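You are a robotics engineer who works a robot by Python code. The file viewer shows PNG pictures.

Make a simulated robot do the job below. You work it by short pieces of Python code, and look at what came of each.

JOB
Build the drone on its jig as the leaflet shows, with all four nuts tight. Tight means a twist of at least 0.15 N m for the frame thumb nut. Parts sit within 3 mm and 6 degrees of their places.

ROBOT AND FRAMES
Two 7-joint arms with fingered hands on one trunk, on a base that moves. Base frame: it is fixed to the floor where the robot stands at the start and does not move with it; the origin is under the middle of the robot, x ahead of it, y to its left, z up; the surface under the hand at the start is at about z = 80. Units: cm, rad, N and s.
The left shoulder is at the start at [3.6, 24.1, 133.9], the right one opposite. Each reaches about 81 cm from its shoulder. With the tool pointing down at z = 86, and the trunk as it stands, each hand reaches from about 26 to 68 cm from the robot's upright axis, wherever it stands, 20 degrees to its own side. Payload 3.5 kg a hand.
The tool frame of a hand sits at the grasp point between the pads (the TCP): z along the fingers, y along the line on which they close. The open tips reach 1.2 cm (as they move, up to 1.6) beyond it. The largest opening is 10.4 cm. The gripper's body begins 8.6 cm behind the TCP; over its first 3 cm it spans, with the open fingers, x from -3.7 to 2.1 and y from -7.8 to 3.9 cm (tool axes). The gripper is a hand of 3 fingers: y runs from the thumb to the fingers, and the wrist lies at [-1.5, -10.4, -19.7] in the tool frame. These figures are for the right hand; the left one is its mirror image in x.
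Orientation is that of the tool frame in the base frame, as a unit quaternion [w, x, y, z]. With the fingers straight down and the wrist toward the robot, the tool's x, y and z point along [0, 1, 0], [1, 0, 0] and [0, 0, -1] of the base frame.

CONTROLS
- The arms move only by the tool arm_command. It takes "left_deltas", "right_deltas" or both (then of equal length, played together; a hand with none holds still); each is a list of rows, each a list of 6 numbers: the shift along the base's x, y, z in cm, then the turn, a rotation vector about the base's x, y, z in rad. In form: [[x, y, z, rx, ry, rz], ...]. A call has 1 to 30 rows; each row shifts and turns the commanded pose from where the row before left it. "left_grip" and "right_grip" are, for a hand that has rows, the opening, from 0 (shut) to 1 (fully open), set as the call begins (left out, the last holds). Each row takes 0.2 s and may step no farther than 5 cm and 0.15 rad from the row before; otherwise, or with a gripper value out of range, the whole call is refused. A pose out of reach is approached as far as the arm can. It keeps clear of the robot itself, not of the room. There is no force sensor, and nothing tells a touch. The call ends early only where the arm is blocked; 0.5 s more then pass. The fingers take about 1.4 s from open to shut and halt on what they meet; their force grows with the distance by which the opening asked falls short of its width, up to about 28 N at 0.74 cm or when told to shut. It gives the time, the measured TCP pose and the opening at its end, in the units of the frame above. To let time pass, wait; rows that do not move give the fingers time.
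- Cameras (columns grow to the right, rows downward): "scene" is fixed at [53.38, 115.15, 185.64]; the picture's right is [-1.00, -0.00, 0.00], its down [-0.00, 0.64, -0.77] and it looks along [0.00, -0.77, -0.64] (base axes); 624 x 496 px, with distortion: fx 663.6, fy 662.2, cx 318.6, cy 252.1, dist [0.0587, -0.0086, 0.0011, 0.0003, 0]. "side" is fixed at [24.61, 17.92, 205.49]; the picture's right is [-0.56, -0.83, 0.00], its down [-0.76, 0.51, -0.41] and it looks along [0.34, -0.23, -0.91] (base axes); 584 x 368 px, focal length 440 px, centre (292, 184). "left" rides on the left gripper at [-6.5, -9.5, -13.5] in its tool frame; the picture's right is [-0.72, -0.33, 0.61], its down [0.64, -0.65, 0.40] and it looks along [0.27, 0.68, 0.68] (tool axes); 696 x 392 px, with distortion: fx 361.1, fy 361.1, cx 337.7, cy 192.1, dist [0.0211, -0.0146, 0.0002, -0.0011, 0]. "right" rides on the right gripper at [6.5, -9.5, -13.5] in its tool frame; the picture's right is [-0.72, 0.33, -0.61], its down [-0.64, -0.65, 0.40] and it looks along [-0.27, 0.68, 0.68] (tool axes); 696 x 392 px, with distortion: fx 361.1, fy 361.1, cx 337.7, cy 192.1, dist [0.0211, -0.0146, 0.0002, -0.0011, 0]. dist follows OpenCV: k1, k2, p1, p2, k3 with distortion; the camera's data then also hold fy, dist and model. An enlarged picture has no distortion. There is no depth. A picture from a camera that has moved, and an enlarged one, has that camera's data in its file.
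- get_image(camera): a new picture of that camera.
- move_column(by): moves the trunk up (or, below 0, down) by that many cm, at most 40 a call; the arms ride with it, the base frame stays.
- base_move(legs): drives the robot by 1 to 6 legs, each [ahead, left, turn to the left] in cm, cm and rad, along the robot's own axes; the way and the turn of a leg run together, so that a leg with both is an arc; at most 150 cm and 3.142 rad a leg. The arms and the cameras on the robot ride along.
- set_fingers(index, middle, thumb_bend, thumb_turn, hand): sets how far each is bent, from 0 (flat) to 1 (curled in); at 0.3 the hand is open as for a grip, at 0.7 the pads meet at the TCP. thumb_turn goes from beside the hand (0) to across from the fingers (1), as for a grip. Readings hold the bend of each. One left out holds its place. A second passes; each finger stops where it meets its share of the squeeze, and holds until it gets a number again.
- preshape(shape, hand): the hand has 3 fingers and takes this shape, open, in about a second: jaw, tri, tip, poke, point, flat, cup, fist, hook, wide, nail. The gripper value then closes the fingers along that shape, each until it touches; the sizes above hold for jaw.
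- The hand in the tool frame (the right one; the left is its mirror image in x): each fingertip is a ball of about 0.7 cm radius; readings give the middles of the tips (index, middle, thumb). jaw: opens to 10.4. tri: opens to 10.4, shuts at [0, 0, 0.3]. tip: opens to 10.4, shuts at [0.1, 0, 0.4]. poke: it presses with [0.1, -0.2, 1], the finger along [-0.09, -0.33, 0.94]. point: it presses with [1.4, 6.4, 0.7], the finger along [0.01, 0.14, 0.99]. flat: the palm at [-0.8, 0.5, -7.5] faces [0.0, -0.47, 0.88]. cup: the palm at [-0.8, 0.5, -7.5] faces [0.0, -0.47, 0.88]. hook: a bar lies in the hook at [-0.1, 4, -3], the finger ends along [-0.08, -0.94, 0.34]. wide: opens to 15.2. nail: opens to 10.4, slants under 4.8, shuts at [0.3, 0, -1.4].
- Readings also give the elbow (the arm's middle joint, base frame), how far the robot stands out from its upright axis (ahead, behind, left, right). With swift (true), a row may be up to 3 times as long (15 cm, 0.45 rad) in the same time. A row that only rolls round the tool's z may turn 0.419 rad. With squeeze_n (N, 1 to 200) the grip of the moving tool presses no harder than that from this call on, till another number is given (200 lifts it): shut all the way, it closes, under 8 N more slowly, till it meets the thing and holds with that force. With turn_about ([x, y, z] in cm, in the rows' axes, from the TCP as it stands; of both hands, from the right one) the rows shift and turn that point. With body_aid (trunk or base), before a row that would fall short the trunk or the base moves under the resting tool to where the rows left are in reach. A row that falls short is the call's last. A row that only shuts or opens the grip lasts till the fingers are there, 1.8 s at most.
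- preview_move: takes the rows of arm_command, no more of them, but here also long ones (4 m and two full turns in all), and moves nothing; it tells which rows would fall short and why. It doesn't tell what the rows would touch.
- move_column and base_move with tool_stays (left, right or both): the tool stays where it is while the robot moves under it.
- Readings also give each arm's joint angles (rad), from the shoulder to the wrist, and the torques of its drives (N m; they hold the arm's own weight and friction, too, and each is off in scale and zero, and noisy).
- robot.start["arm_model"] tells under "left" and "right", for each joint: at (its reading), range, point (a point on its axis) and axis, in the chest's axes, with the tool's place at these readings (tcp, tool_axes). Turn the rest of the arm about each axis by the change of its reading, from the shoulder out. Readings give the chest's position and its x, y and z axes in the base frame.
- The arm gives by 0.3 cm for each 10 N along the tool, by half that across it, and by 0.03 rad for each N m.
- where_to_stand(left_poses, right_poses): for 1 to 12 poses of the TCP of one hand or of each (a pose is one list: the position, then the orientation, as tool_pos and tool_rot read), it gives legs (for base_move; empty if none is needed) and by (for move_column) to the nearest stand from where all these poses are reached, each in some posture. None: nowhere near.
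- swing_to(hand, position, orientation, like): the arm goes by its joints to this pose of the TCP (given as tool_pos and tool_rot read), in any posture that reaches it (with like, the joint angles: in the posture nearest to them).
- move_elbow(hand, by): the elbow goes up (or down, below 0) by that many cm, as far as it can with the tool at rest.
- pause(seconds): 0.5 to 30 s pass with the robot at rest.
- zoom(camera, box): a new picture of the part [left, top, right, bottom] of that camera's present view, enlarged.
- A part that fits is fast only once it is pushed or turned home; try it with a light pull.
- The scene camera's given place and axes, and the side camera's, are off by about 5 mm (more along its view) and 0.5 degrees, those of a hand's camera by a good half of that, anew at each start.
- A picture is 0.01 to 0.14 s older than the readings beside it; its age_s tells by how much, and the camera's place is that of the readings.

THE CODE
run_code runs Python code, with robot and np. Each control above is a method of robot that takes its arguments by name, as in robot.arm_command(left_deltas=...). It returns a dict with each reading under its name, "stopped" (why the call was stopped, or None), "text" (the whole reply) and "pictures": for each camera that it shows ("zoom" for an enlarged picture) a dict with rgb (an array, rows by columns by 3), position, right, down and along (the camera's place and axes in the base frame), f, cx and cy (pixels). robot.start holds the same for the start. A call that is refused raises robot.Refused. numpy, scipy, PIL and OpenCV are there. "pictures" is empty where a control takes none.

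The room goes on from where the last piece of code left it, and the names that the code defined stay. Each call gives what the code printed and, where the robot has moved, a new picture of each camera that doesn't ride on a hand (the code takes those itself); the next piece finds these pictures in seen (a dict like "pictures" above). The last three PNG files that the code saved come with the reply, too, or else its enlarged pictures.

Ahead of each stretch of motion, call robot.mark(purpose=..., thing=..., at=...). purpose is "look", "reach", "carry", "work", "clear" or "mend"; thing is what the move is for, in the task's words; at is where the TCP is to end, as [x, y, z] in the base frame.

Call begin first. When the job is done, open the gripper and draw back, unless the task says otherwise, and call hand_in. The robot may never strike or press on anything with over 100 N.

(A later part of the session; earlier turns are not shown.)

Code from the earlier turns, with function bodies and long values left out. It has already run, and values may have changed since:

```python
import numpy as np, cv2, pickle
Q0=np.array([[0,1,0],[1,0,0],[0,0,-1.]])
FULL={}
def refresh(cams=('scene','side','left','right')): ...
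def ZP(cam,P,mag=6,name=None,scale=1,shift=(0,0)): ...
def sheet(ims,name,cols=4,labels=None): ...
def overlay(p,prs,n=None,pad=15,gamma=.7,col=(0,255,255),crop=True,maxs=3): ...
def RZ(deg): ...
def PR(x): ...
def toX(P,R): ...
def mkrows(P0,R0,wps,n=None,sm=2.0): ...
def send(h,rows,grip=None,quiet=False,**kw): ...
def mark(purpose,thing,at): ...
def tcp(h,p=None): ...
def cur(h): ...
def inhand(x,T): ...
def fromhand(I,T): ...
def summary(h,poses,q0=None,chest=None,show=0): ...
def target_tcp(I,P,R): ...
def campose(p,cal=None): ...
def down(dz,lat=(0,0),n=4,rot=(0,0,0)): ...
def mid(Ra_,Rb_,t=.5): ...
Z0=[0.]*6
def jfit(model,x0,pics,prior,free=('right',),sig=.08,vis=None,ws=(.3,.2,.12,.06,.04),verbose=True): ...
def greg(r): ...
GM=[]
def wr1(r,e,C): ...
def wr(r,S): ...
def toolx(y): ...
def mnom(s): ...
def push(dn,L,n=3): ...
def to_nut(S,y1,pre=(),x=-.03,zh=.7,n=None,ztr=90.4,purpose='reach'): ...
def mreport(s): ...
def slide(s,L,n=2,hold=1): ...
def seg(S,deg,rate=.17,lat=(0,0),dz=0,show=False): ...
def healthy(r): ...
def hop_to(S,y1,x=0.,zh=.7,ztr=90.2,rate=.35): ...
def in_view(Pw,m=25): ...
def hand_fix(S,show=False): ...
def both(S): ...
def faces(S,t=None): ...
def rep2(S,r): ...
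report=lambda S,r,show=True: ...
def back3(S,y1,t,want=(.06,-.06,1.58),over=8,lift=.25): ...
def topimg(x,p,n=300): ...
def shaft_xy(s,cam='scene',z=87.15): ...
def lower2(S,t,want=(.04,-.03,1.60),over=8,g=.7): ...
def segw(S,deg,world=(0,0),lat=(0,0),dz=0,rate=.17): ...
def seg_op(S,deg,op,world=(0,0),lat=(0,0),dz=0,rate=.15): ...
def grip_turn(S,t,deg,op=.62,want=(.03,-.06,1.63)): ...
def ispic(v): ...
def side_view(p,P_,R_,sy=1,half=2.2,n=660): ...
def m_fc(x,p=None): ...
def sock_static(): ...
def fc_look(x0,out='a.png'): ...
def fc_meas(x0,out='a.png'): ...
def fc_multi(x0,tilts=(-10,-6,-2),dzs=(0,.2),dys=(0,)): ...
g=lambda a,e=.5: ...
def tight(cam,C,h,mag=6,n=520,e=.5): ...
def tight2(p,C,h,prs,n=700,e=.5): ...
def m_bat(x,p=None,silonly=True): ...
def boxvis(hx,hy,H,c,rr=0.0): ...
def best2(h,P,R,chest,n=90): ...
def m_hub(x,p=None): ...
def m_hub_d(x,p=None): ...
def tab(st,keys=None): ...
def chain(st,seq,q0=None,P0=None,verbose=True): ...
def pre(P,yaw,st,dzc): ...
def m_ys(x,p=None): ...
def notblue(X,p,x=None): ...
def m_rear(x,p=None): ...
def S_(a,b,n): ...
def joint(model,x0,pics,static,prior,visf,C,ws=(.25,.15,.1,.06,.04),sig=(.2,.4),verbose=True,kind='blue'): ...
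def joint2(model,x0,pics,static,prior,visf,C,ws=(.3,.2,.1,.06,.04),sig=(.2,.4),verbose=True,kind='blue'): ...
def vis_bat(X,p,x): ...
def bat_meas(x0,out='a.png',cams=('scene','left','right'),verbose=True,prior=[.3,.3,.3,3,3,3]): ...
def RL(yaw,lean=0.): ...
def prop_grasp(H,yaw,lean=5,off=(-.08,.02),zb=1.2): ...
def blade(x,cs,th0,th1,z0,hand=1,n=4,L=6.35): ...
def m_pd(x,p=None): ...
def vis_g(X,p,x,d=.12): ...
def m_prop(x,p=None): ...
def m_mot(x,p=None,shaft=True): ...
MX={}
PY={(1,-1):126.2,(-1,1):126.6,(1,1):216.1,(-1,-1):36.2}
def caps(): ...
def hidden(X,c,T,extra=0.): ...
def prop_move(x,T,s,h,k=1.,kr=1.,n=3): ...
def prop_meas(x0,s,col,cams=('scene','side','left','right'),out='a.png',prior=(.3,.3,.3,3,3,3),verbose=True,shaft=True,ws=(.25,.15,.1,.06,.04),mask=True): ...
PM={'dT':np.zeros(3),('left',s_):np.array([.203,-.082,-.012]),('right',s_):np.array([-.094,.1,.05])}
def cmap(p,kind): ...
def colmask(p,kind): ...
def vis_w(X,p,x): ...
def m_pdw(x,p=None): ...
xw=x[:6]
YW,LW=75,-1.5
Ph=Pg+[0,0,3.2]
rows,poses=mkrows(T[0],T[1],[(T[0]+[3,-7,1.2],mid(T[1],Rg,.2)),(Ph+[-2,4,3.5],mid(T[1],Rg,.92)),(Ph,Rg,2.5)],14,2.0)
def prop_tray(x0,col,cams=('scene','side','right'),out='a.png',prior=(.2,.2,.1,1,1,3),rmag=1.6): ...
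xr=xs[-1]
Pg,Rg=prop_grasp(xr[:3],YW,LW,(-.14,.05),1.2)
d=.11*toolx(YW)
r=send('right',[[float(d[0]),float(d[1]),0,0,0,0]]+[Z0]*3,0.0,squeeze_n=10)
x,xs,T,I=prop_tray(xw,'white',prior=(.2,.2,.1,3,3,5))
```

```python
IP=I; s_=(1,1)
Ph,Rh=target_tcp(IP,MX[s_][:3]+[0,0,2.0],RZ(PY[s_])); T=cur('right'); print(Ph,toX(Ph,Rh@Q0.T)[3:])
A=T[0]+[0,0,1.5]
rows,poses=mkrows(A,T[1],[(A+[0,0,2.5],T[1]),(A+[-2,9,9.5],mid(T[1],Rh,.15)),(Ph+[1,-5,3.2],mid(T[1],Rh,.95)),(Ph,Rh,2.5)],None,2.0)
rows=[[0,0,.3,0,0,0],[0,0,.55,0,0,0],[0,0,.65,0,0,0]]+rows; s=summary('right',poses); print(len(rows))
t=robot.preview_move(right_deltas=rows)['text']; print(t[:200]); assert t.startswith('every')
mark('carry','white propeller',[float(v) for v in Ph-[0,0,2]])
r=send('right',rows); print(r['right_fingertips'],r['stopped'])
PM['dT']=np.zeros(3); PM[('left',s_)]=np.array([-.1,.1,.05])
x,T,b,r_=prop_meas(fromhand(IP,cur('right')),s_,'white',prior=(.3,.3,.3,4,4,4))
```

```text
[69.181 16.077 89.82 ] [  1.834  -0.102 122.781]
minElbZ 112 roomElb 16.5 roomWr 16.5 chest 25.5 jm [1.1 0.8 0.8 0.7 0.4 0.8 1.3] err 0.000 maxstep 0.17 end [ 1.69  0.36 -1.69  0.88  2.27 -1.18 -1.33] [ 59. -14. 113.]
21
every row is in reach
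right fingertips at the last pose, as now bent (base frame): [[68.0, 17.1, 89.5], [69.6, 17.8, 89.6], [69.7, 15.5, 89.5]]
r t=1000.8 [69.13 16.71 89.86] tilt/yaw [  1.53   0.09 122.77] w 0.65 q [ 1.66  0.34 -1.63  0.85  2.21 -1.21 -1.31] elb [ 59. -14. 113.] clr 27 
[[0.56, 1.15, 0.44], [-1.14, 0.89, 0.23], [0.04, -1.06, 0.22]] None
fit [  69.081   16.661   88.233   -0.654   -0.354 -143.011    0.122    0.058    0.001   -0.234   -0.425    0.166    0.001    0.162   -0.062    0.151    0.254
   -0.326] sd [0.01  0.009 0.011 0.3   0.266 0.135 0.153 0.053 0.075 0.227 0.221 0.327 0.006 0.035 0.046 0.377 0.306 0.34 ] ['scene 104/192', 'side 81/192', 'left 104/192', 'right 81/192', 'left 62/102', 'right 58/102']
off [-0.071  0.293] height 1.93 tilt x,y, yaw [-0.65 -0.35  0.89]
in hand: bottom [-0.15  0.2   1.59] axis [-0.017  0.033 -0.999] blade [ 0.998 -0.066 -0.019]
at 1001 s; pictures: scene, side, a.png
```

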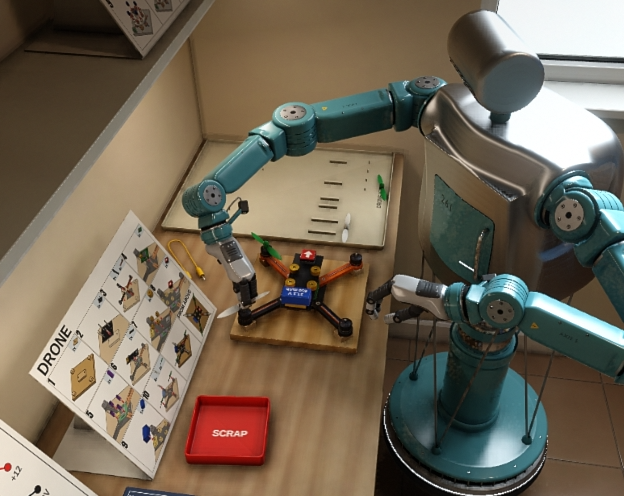

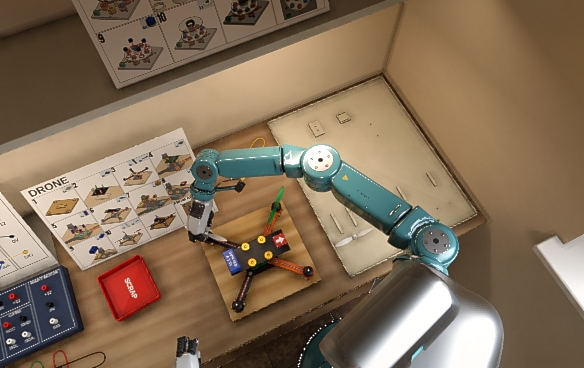

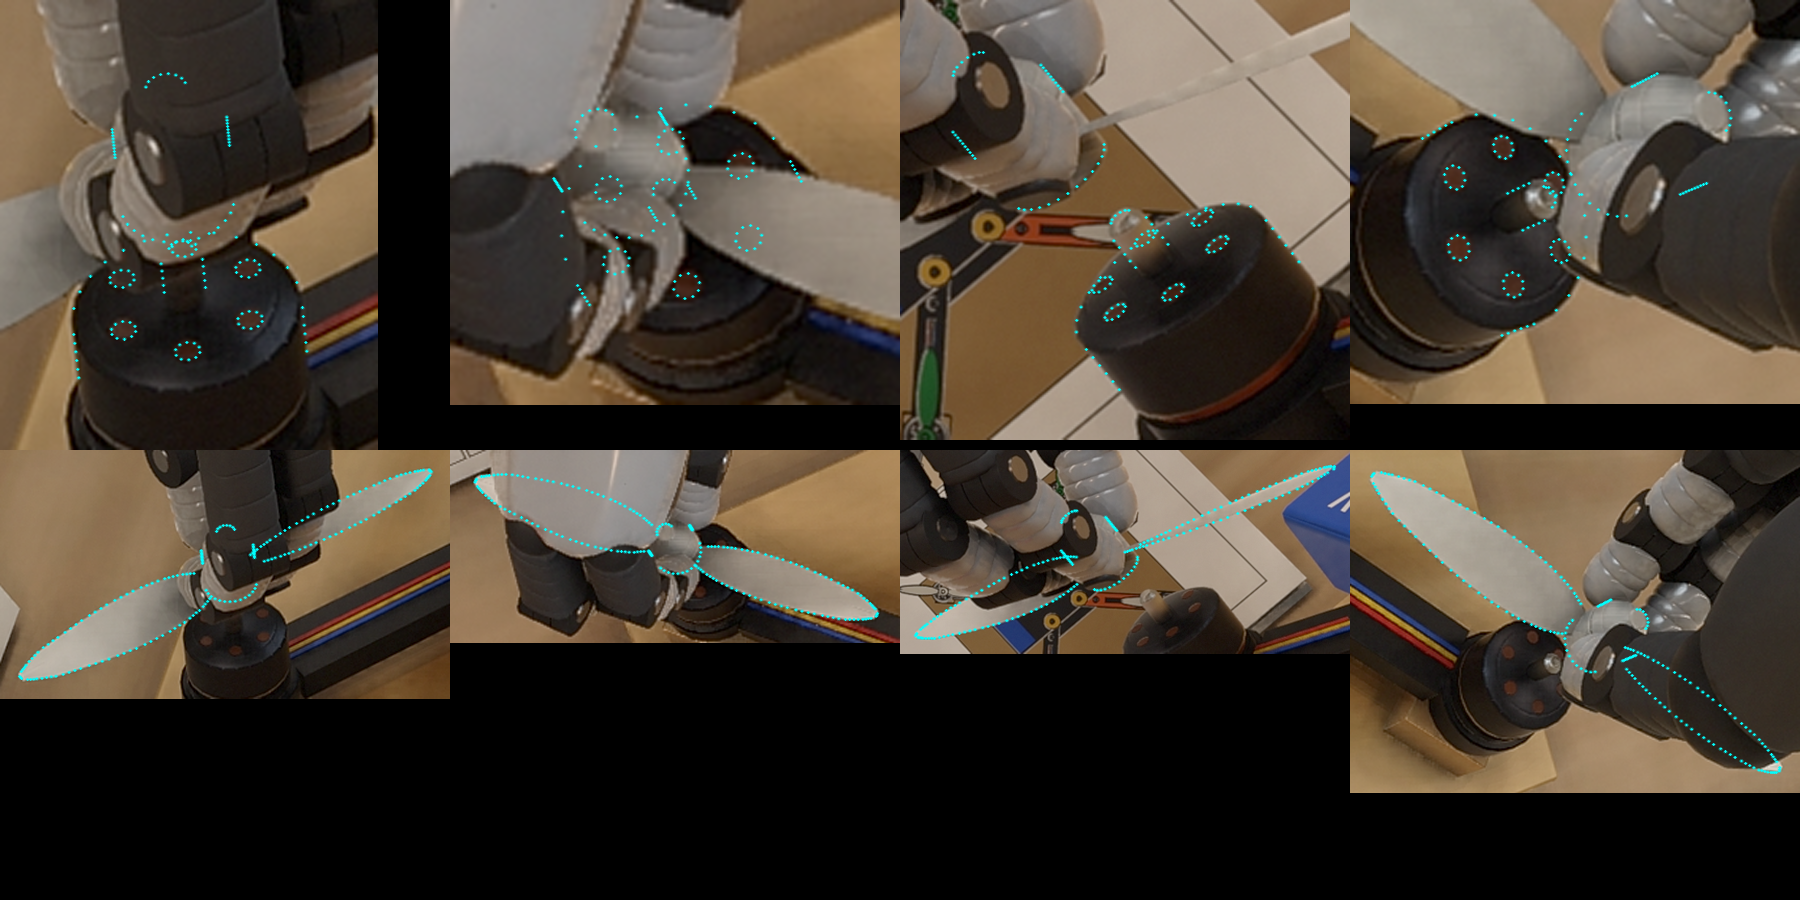

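```python
r,x0=prop_move(x,T,s_,1.1,k=.6,kr=.8)
x,T,b,r_=prop_meas(x0,s_,'white'); w=wr(r,(1,1))
```

```text
move [ 0.047 -0.19  -0.836] [ 0.5  0.3 -0.7]
r t=1001.8 [69.19 16.32 88.99] tilt/yaw [  2.11   0.14 122.41] w 0.65 q [ 1.64  0.36 -1.62  0.87  2.2  -1.19 -1.31] elb [ 59. -14. 112.] clr 26 
fit [  69.095   16.407   87.396   -1.913   -0.155 -141.087    0.176    0.035   -0.058   -0.313   -0.591    0.226    0.036    0.034   -0.168    0.087   -0.226
   -0.452] sd [0.012 0.012 0.011 0.345 0.297 0.149 0.14  0.049 0.069 0.315 0.287 0.411 0.02  0.047 0.058 0.66  0.578 0.594] ['scene 101/192', 'side 68/192', 'left 74/192', 'right 74/192', 'left 71/102', 'right 18/102']
off [-0.056  0.04 ] height 1.10 tilt x,y, yaw [-1.91 -0.15  2.81]
in hand: bottom [-0.1   0.18  1.56] axis [-0.031  0.062 -0.998] blade [ 0.994 -0.103 -0.037]
   Ftool [ 0.  -0.   0.1] cw 0.07+-0.08
at 1002 s; pictures: scene, side, a.png
```

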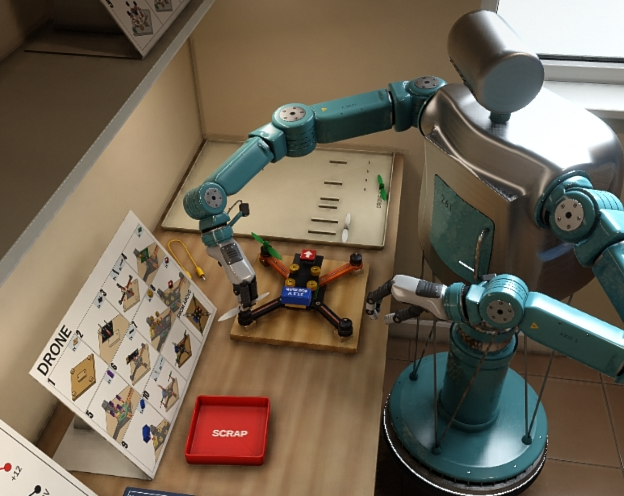

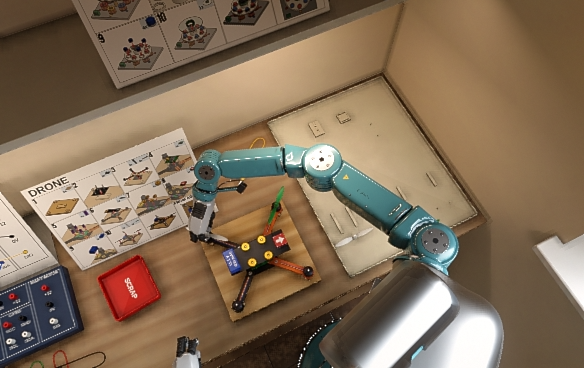

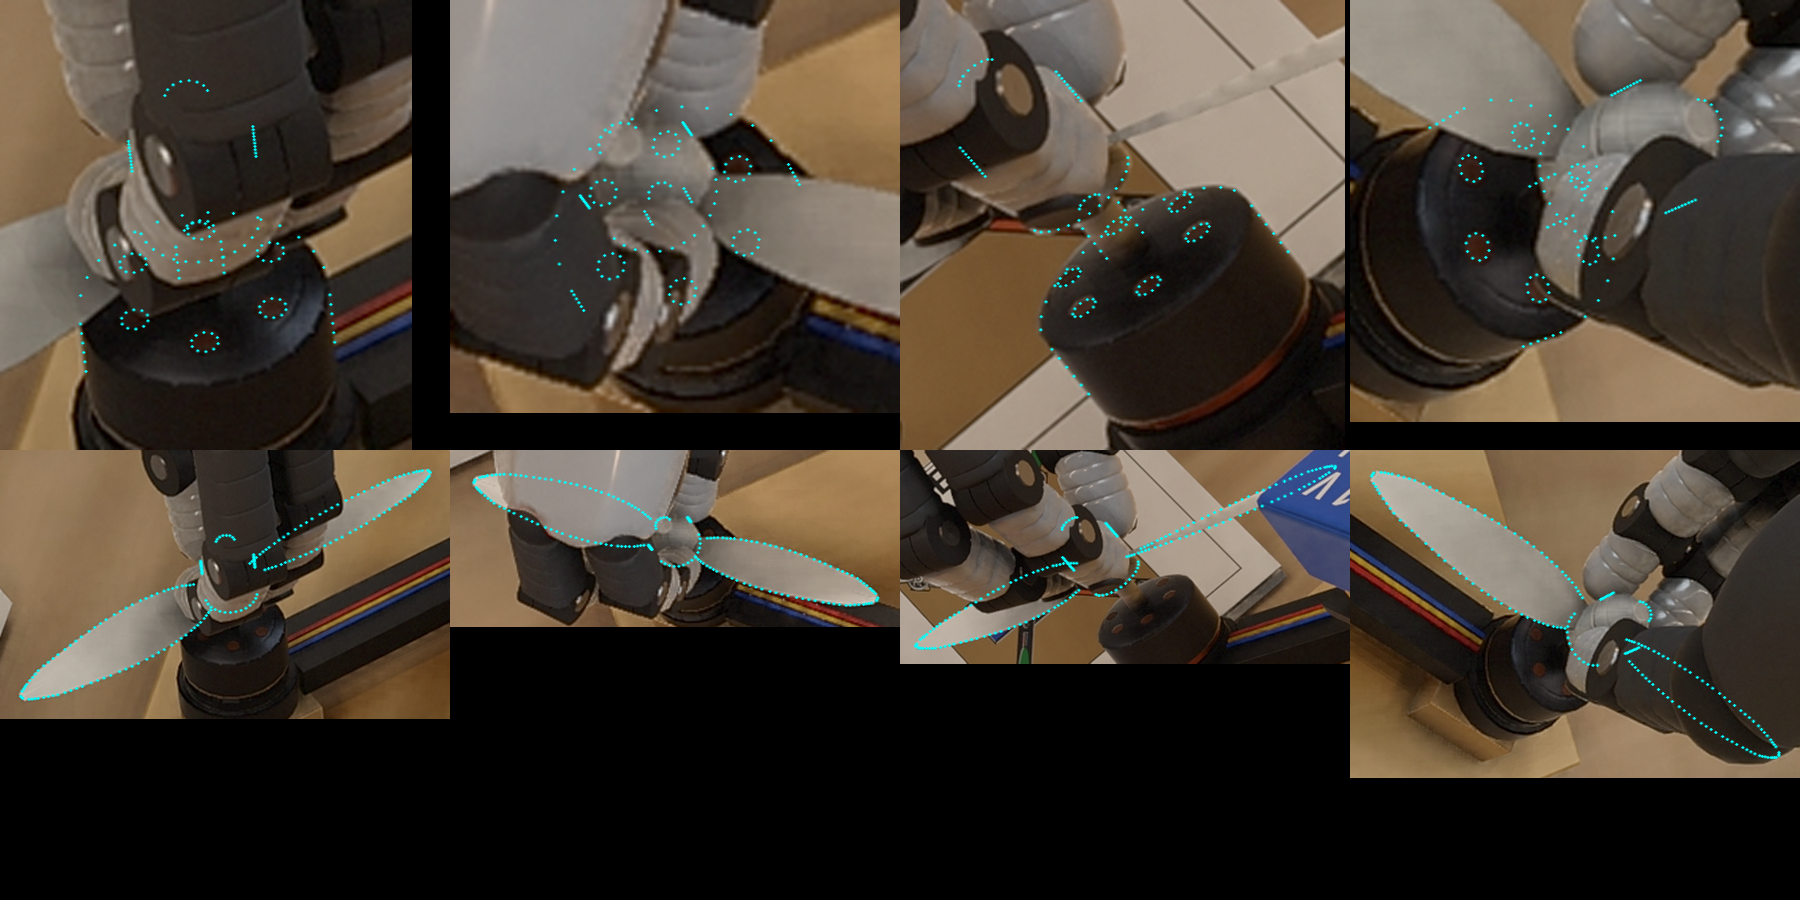

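```python
print(r['right_fingertips'])
r,x0=prop_move(x,T,s_,.95,k=.9,kr=.8,n=2); print(r['right_fingertips'])
x,T,b,r_=prop_meas(x0,s_,'white'); w=wr(r,(1,1))
```

```text
[[0.74, 1.22, 0.34], [-1.1, 0.91, 0.39], [-0.05, -0.91, 0.34]]
move [ 0.042 -0.078 -0.153] [ 1.5  0.1 -2.3]
r t=1002.6 [69.26 16.1  88.75] tilt/yaw [  3.75   0.18 120.05] w 0.65 q [ 1.63  0.4  -1.61  0.94  2.2  -1.13 -1.28] elb [ 59. -16. 112.] clr 26 
[[0.74, 1.22, 0.34], [-1.1, 0.91, 0.39], [-0.05, -0.91, 0.34]]
fit [  69.159   16.21    87.279   -0.396    0.265 -143.507    0.211    0.033   -0.066   -0.318   -0.517    0.045   -0.01     0.017   -0.122    0.598    0.108
   -0.394] sd [0.01  0.01  0.011 0.332 0.288 0.147 0.138 0.048 0.068 0.303 0.301 0.354 0.018 0.061 0.058 1.175 0.536 0.8  ] ['scene 104/192', 'side 72/192', 'left 81/192', 'right 78/192', 'left 70/102', 'right 12/102']
off [ 0.007 -0.158] height 0.98 tilt x,y, yaw [-0.4   0.26  0.39]
in hand: bottom [-0.11  0.18  1.55] axis [-0.031  0.054 -0.998] blade [ 0.994 -0.104 -0.037]
   Ftool [-0.5  0.  -0.8] cw -0.02+-0.08
at 1003 s; pictures: scene, side, a.png
```

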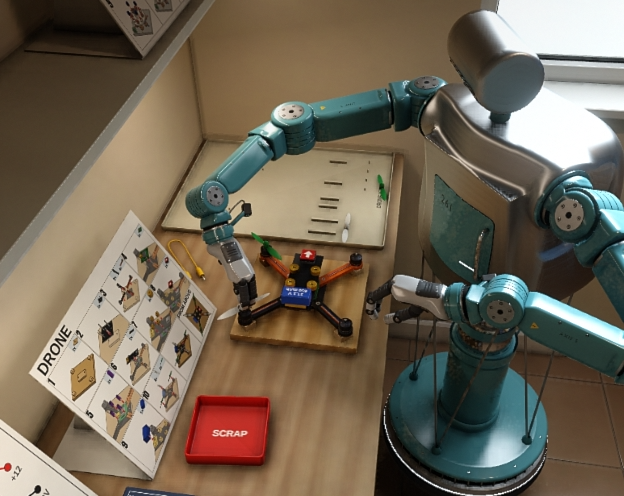

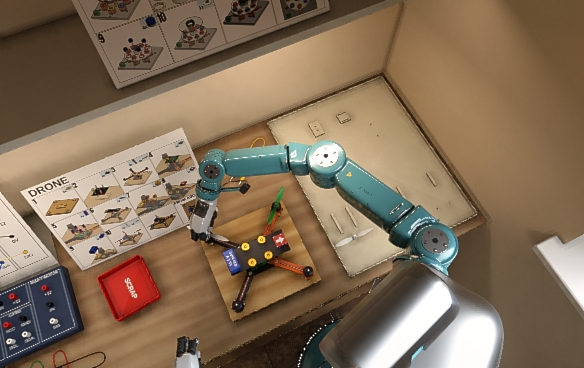

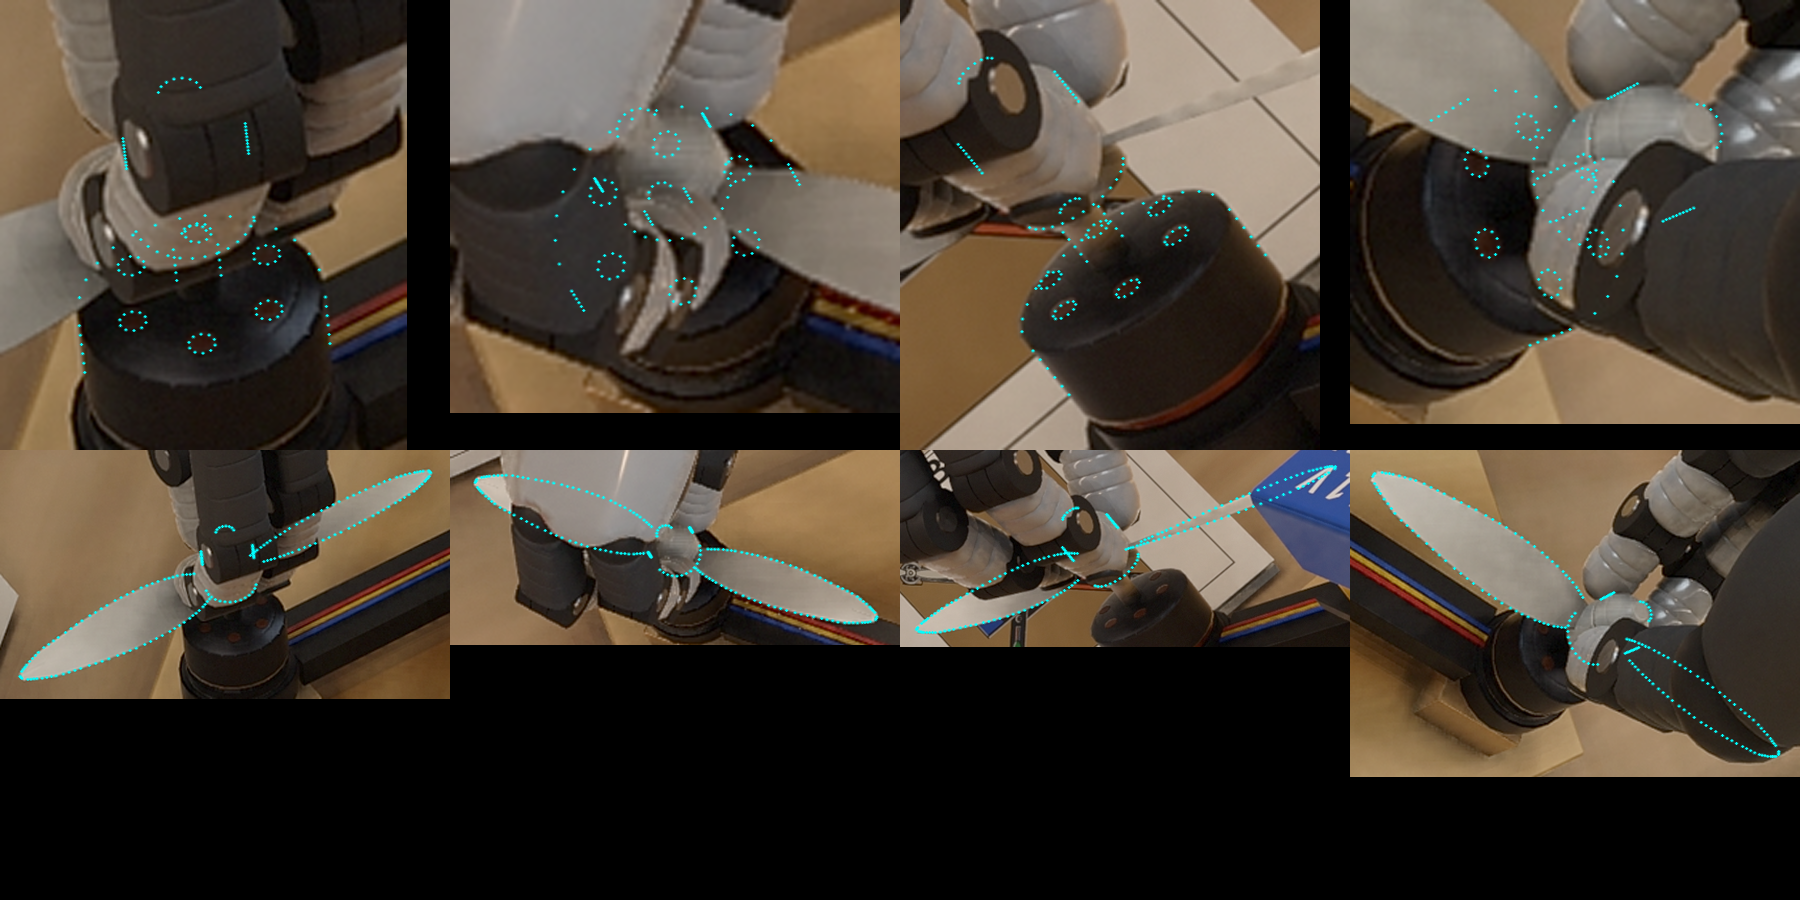

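```python
mark('work','white propeller',[69.2,16.2,87.8])
r=send('right',[[0,.13,0,0,0,0],[0,0,-.03,0,0,0],[0,0,-.2,0,0,0],[0,0,-.3,0,0,0],[0,0,-.17,0,0,0]]); print(r['right_fingertips'])
x0=x.copy(); x0[1]+=.15; x0[2]-=.6
x,T,b,r_=prop_meas(x0,s_,'white',shaft=False); w=wr(r,(1,1))
```

```text
r t=1004.0 [69.26 16.21 88.07] tilt/yaw [  3.72   0.29 120.16] w 0.58 q [ 1.61  0.39 -1.61  0.91  2.2  -1.13 -1.3 ] elb [ 59. -15. 111.] clr 25 
[[0.46, 0.9, 0.31], [-1.03, 0.68, 0.26], [0.07, -0.8, 0.21]]
fit [  69.143   16.34    86.475   -0.818    6.804 -146.672    0.189    0.032   -0.061   -0.03    -0.836    0.836   -0.055   -0.006   -0.011    0.234    0.131
   -0.001] sd [0.012 0.011 0.011 0.326 0.281 0.187 0.172 0.059 0.086 0.361 0.321 0.444 0.018 0.052 0.057 0.637 0.589 0.518] ['scene 106/192', 'side 68/192', 'left 81/192', 'right 69/192', 'left 45/86', 'right 10/86']
off [-0.008 -0.027] height 0.17 tilt x,y, yaw [-0.82  6.8  -2.77]
in hand: bottom [-0.06  0.21  1.59] axis [-0.138  0.01  -0.99 ] blade [ 0.989 -0.051 -0.138]
   Ftool [-2.1 -0.7  0.6] cw 0.11+-0.09
at 1004 s; pictures: scene, side, a.png
```

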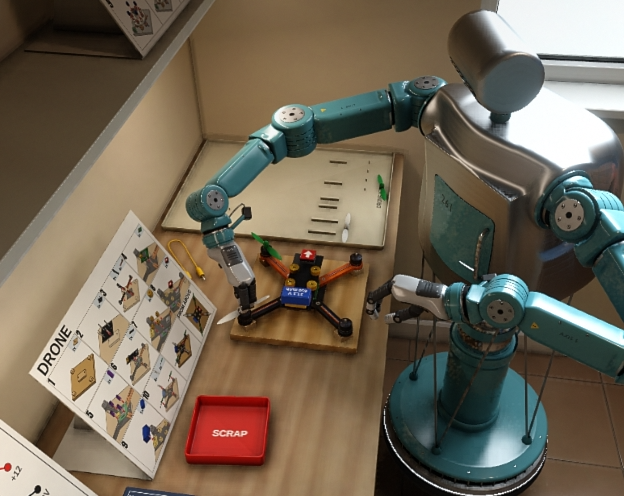

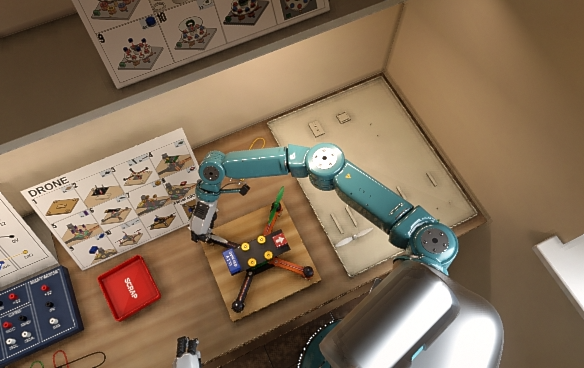

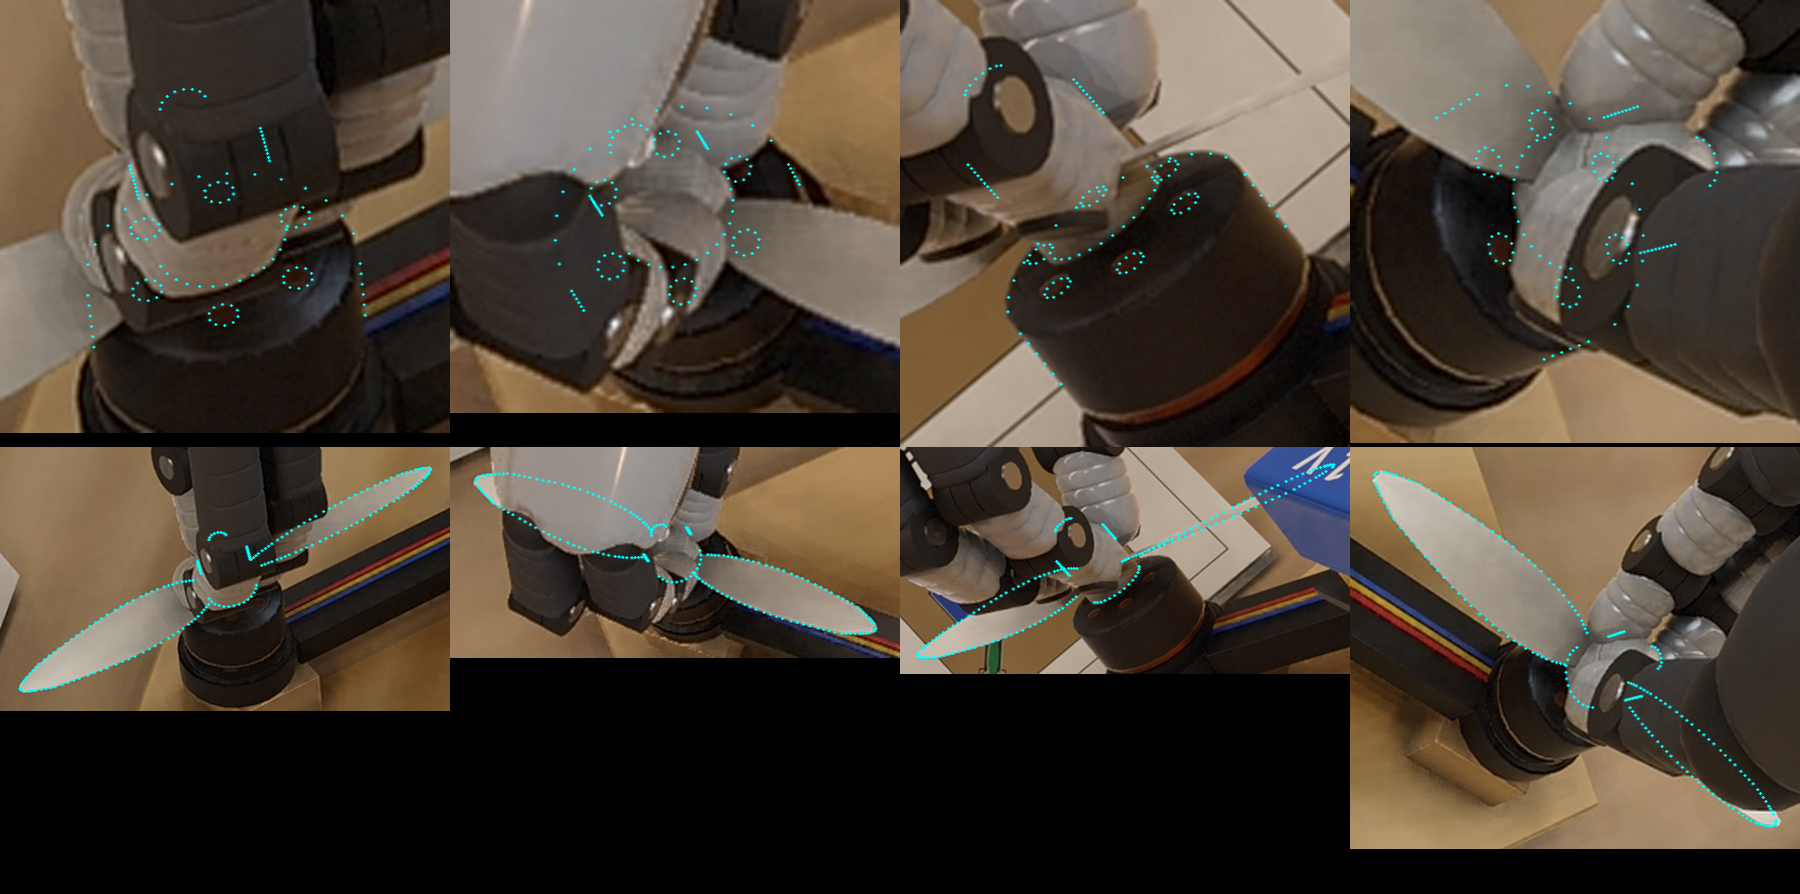

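```python
r=send('right',[[-.11,-.02,-.03,0,0,float(np.radians(1.4))],[-.06,-.01,-.07,0,0,float(np.radians(1.1))]]); print(r['right_fingertips'])
x0=x.copy(); x0[4]=3; x0[2]-=.05; x0[5]+=2
x,T,b,r_=prop_meas(x0,s_,'white',shaft=False); w=wr(r,(1,1))
```

```text
r t=1004.7 [69.15 16.31 88.07] tilt/yaw [  3.71   0.36 122.3 ] w 0.57 q [ 1.61  0.38 -1.6   0.88  2.2  -1.17 -1.34] elb [ 59. -15. 111.] clr 25 
[[0.46, 0.9, 0.31], [-1.03, 0.68, 0.26], [-0.03, -0.82, 0.28]]
fit [  69.147   16.345   86.459    0.146    4.529 -144.41     0.132    0.051   -0.025   -0.065   -0.825    0.466    0.049    0.082    0.004    0.406   -0.027
    0.288] sd [0.01  0.01  0.009 0.334 0.289 0.16  0.209 0.074 0.104 0.367 0.372 0.514 0.015 0.049 0.054 0.901 0.571 0.685] ['scene 105/192', 'side 64/192', 'left 91/192', 'right 72/192', 'left 53/86', 'right 13/86']
off [-0.004 -0.023] height 0.16 tilt x,y, yaw [ 0.15  4.53 -0.51]
in hand: bottom [-0.14  0.18  1.57] axis [-0.092  0.011 -0.996] blade [ 0.994 -0.059 -0.092]
   Ftool [ 0.7  0.3 -0.5] cw -0.17+-0.08
at 1005 s; pictures: scene, side, a.png
```

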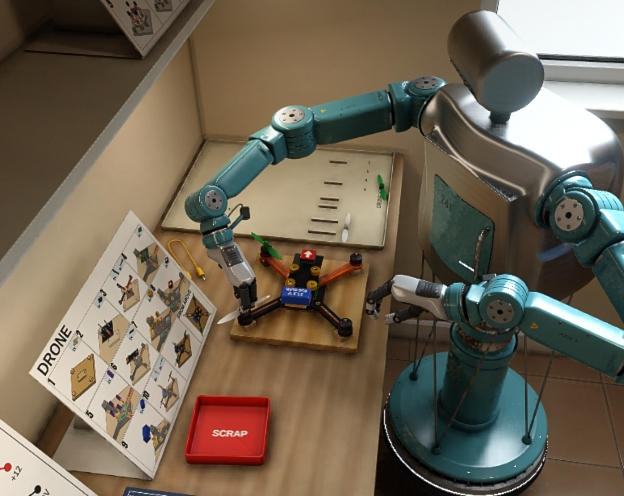

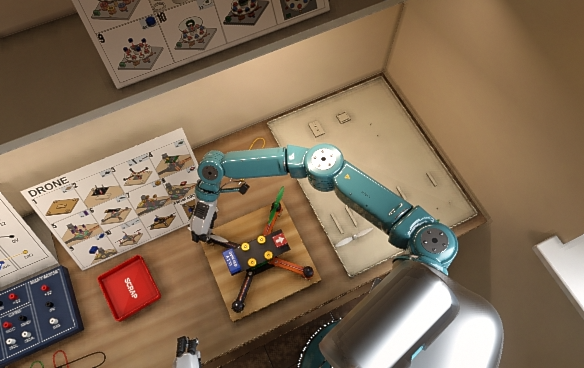

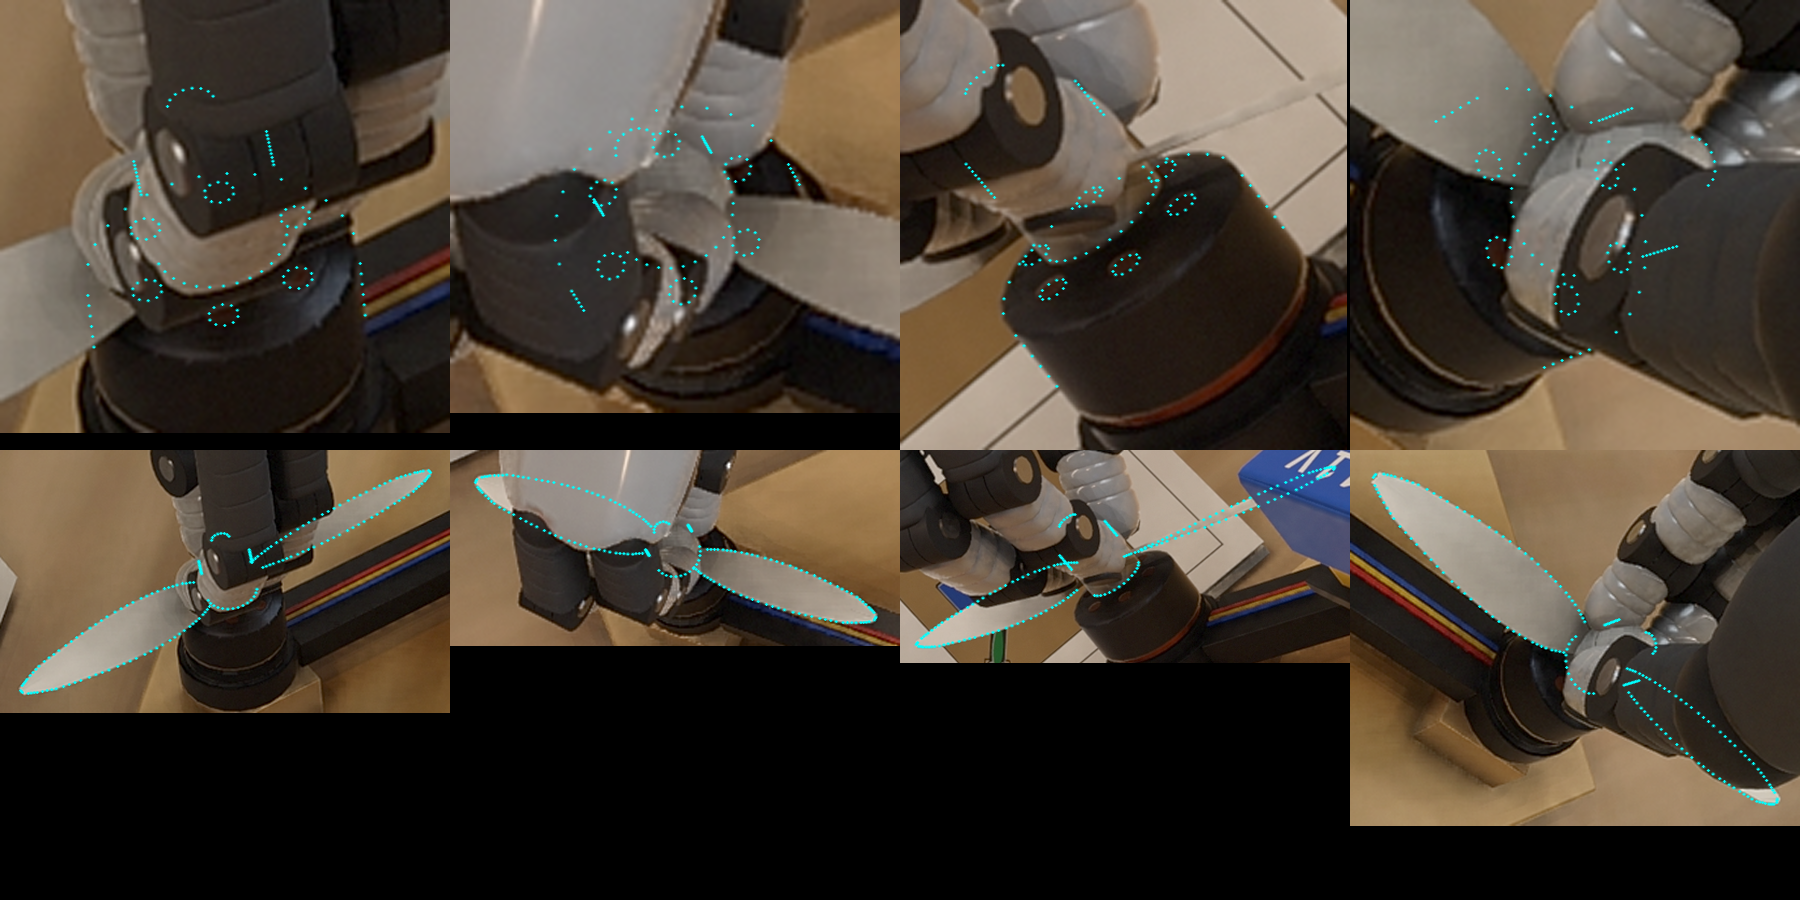

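```python
a=float(np.radians(-2.0))
r=send('right',[[-.05,0,-.12,0,a*.6,0],[-.02,0,-.28,0,a*.4,0],[0,0,-.35,0,0,0],[0,0,-.28,0,0,0],[0,0,-.12,0,0,0]],0.0,squeeze_n=16); print(r['right_fingertips'])
x0=np.r_[MX[s_][:3],0,1,PY[s_]]
x,T,b,r_=prop_meas(x0,s_,'white',shaft=False)
def wr2(r,C):
    e=np.array(r['right_joint torques'])-np.array([np.r_[greg(r)[j],1,0]@GM[j][0] for j in range(7)]); w,sd=wr1(r,e,np.array(C,float)); print('   F world',w[:3].round(1),'sd',sd[:3].round(1)); return w
w=wr2(r,MX[s_][:3]+[0,0,1.1])
```

```text
r t=1005.7 [69.1  16.42 87.9 ] tilt/yaw [  4.43  -1.7  122.3 ] w 0.49 q [ 1.61  0.39 -1.6   0.93  2.17 -1.12 -1.33] elb [ 59. -16. 111.] clr 25 
[[0.65, 0.75, 0.18], [-1.03, 0.68, 0.26], [-0.15, -0.82, 0.15]]
fit [ 69.129  16.413  86.307  -1.021   0.61  221.215   0.152  -0.069  -0.037   0.063  -0.475   0.145  -0.137   0.05    0.063   0.657   0.131  -0.109] sd [0.01  0.008 0.009 0.375 0.346 0.103 0.143 0.048 0.071 0.423 0.413 0.412 0.015 0.065 0.066 1.4   0.678 0.652] ['scene 99/192', 'side 83/192', 'left 87/192', 'right 71/192', 'left 40/86', 'right 10/86']
off [-0.023  0.045] height 0.01 tilt x,y, yaw [-1.02  0.61  5.11]
in hand: bottom [-0.16  0.12  1.43] axis [-0.079  0.05  -0.996] blade [ 0.985 -0.148 -0.085]
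   F world [ -0.2   3.1 -15. ] sd [0.4 0.5 0.6]
at 1006 s; pictures: scene, side, a.png
```

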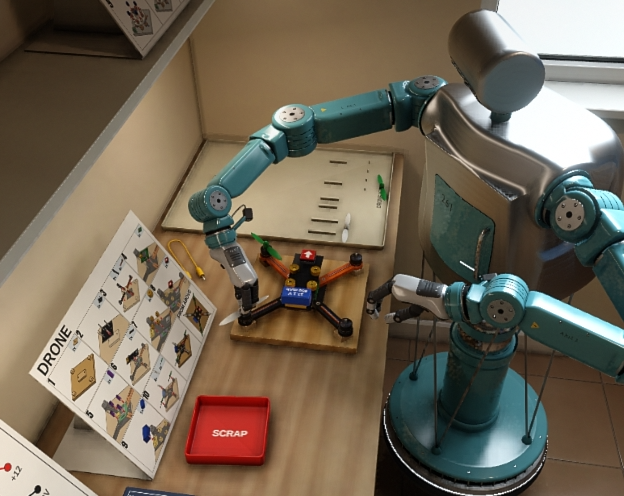

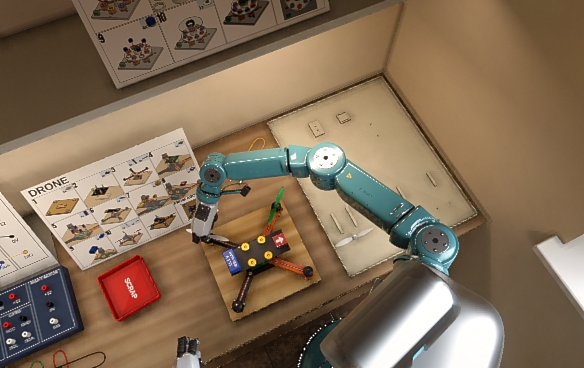

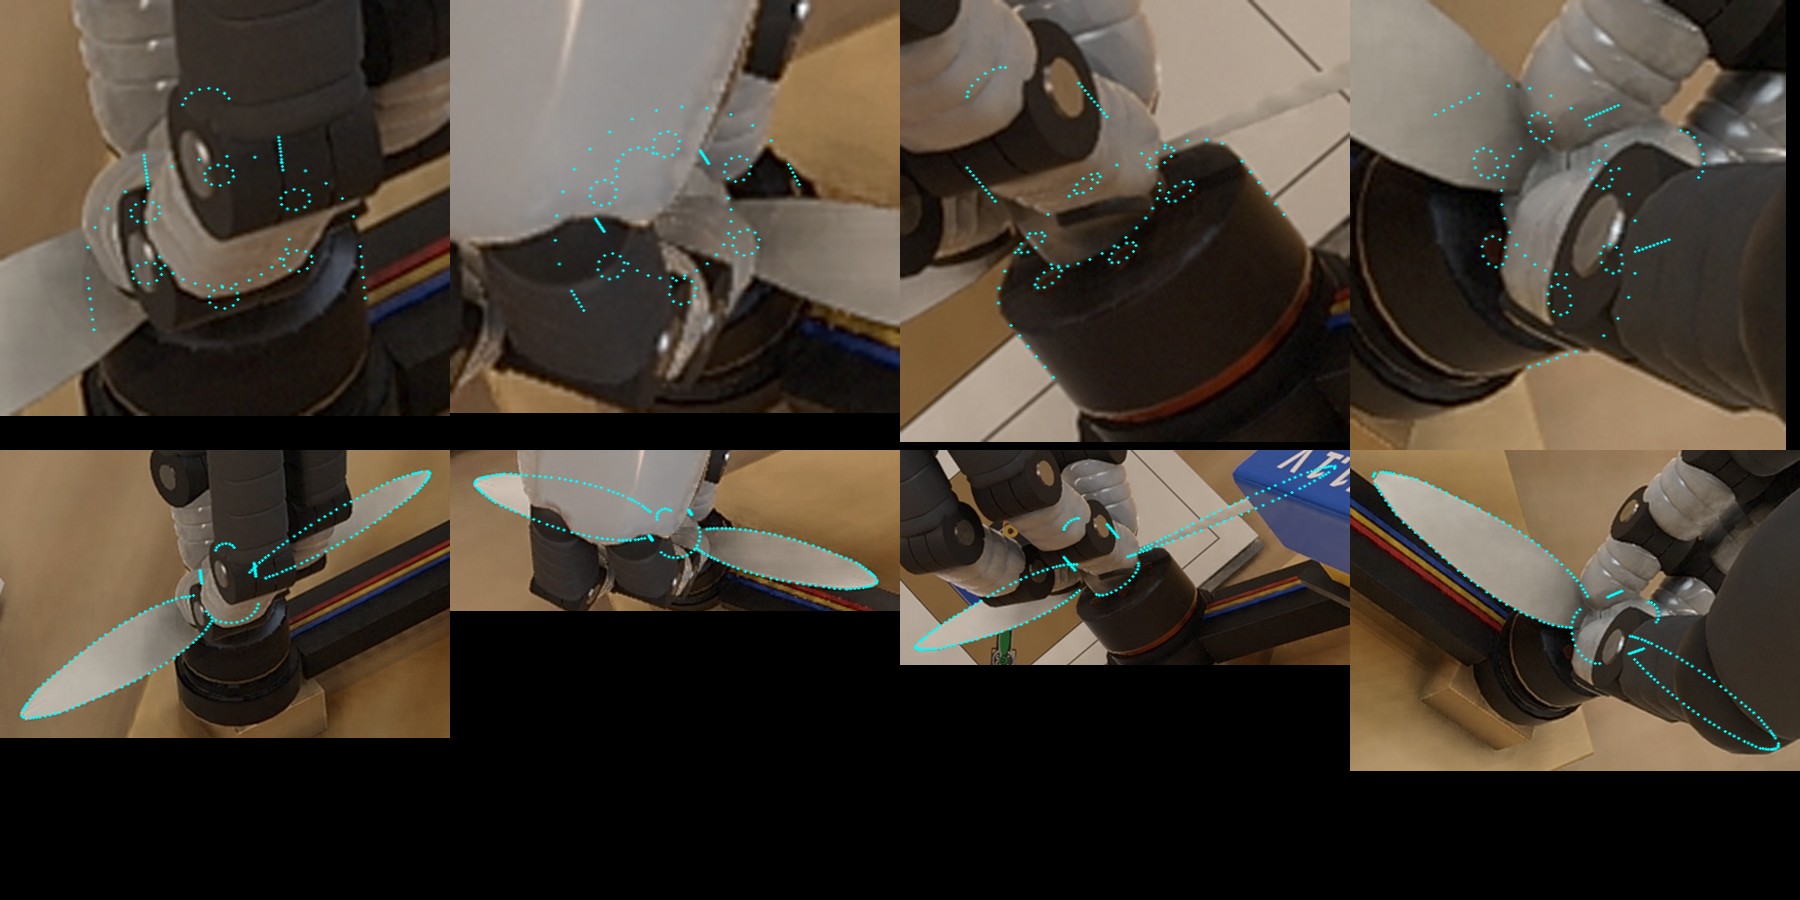

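```python
a=float(np.radians(-5.0))
r=send('right',[[0,-.05,.4,0,0,a*.2],[0,-.03,.35,0,0,a*.45],[0,0,.05,0,0,a*.35]]); print(r['right_fingertips'])
x0=x.copy(); x0[5]-=2.5
x,T,b,r_=prop_meas(x0,s_,'white',shaft=False)
w=wr2(r,MX[s_][:3]+[0,0,1.1])
```

```text
r t=1006.7 [69.05 16.21 87.8 ] tilt/yaw [  4.08  -2.18 117.79] w 0.48 q [ 1.65  0.44 -1.66  1.04  2.18 -1.02 -1.21] elb [ 59. -17. 112.] clr 26 
[[0.62, 0.64, 0.33], [-1.19, 0.86, 0.31], [-0.07, -0.67, 0.21]]
fit [ 69.125  16.416  86.316  -0.328  -0.111 221.153   0.223   0.007  -0.012   0.068  -0.262   0.221  -0.184  -0.072  -0.      0.299   0.079  -0.077] sd [0.01  0.009 0.009 0.341 0.315 0.107 0.151 0.051 0.075 0.39  0.382 0.439 0.017 0.054 0.058 0.975 0.583 0.491] ['scene 102/192', 'side 82/192', 'left 89/192', 'right 73/192', 'left 41/86', 'right 5/86']
off [-0.026  0.049] height 0.02 tilt x,y, yaw [-0.33 -0.11  5.05]
in hand: bottom [-0.19  0.18  1.56] axis [-0.065  0.046 -0.997] blade [ 0.971 -0.228 -0.074]
   F world [-1.5 -1.2 -2.8] sd [0.4 0.5 0.7]
at 1007 s; pictures: scene, side, a.png
```

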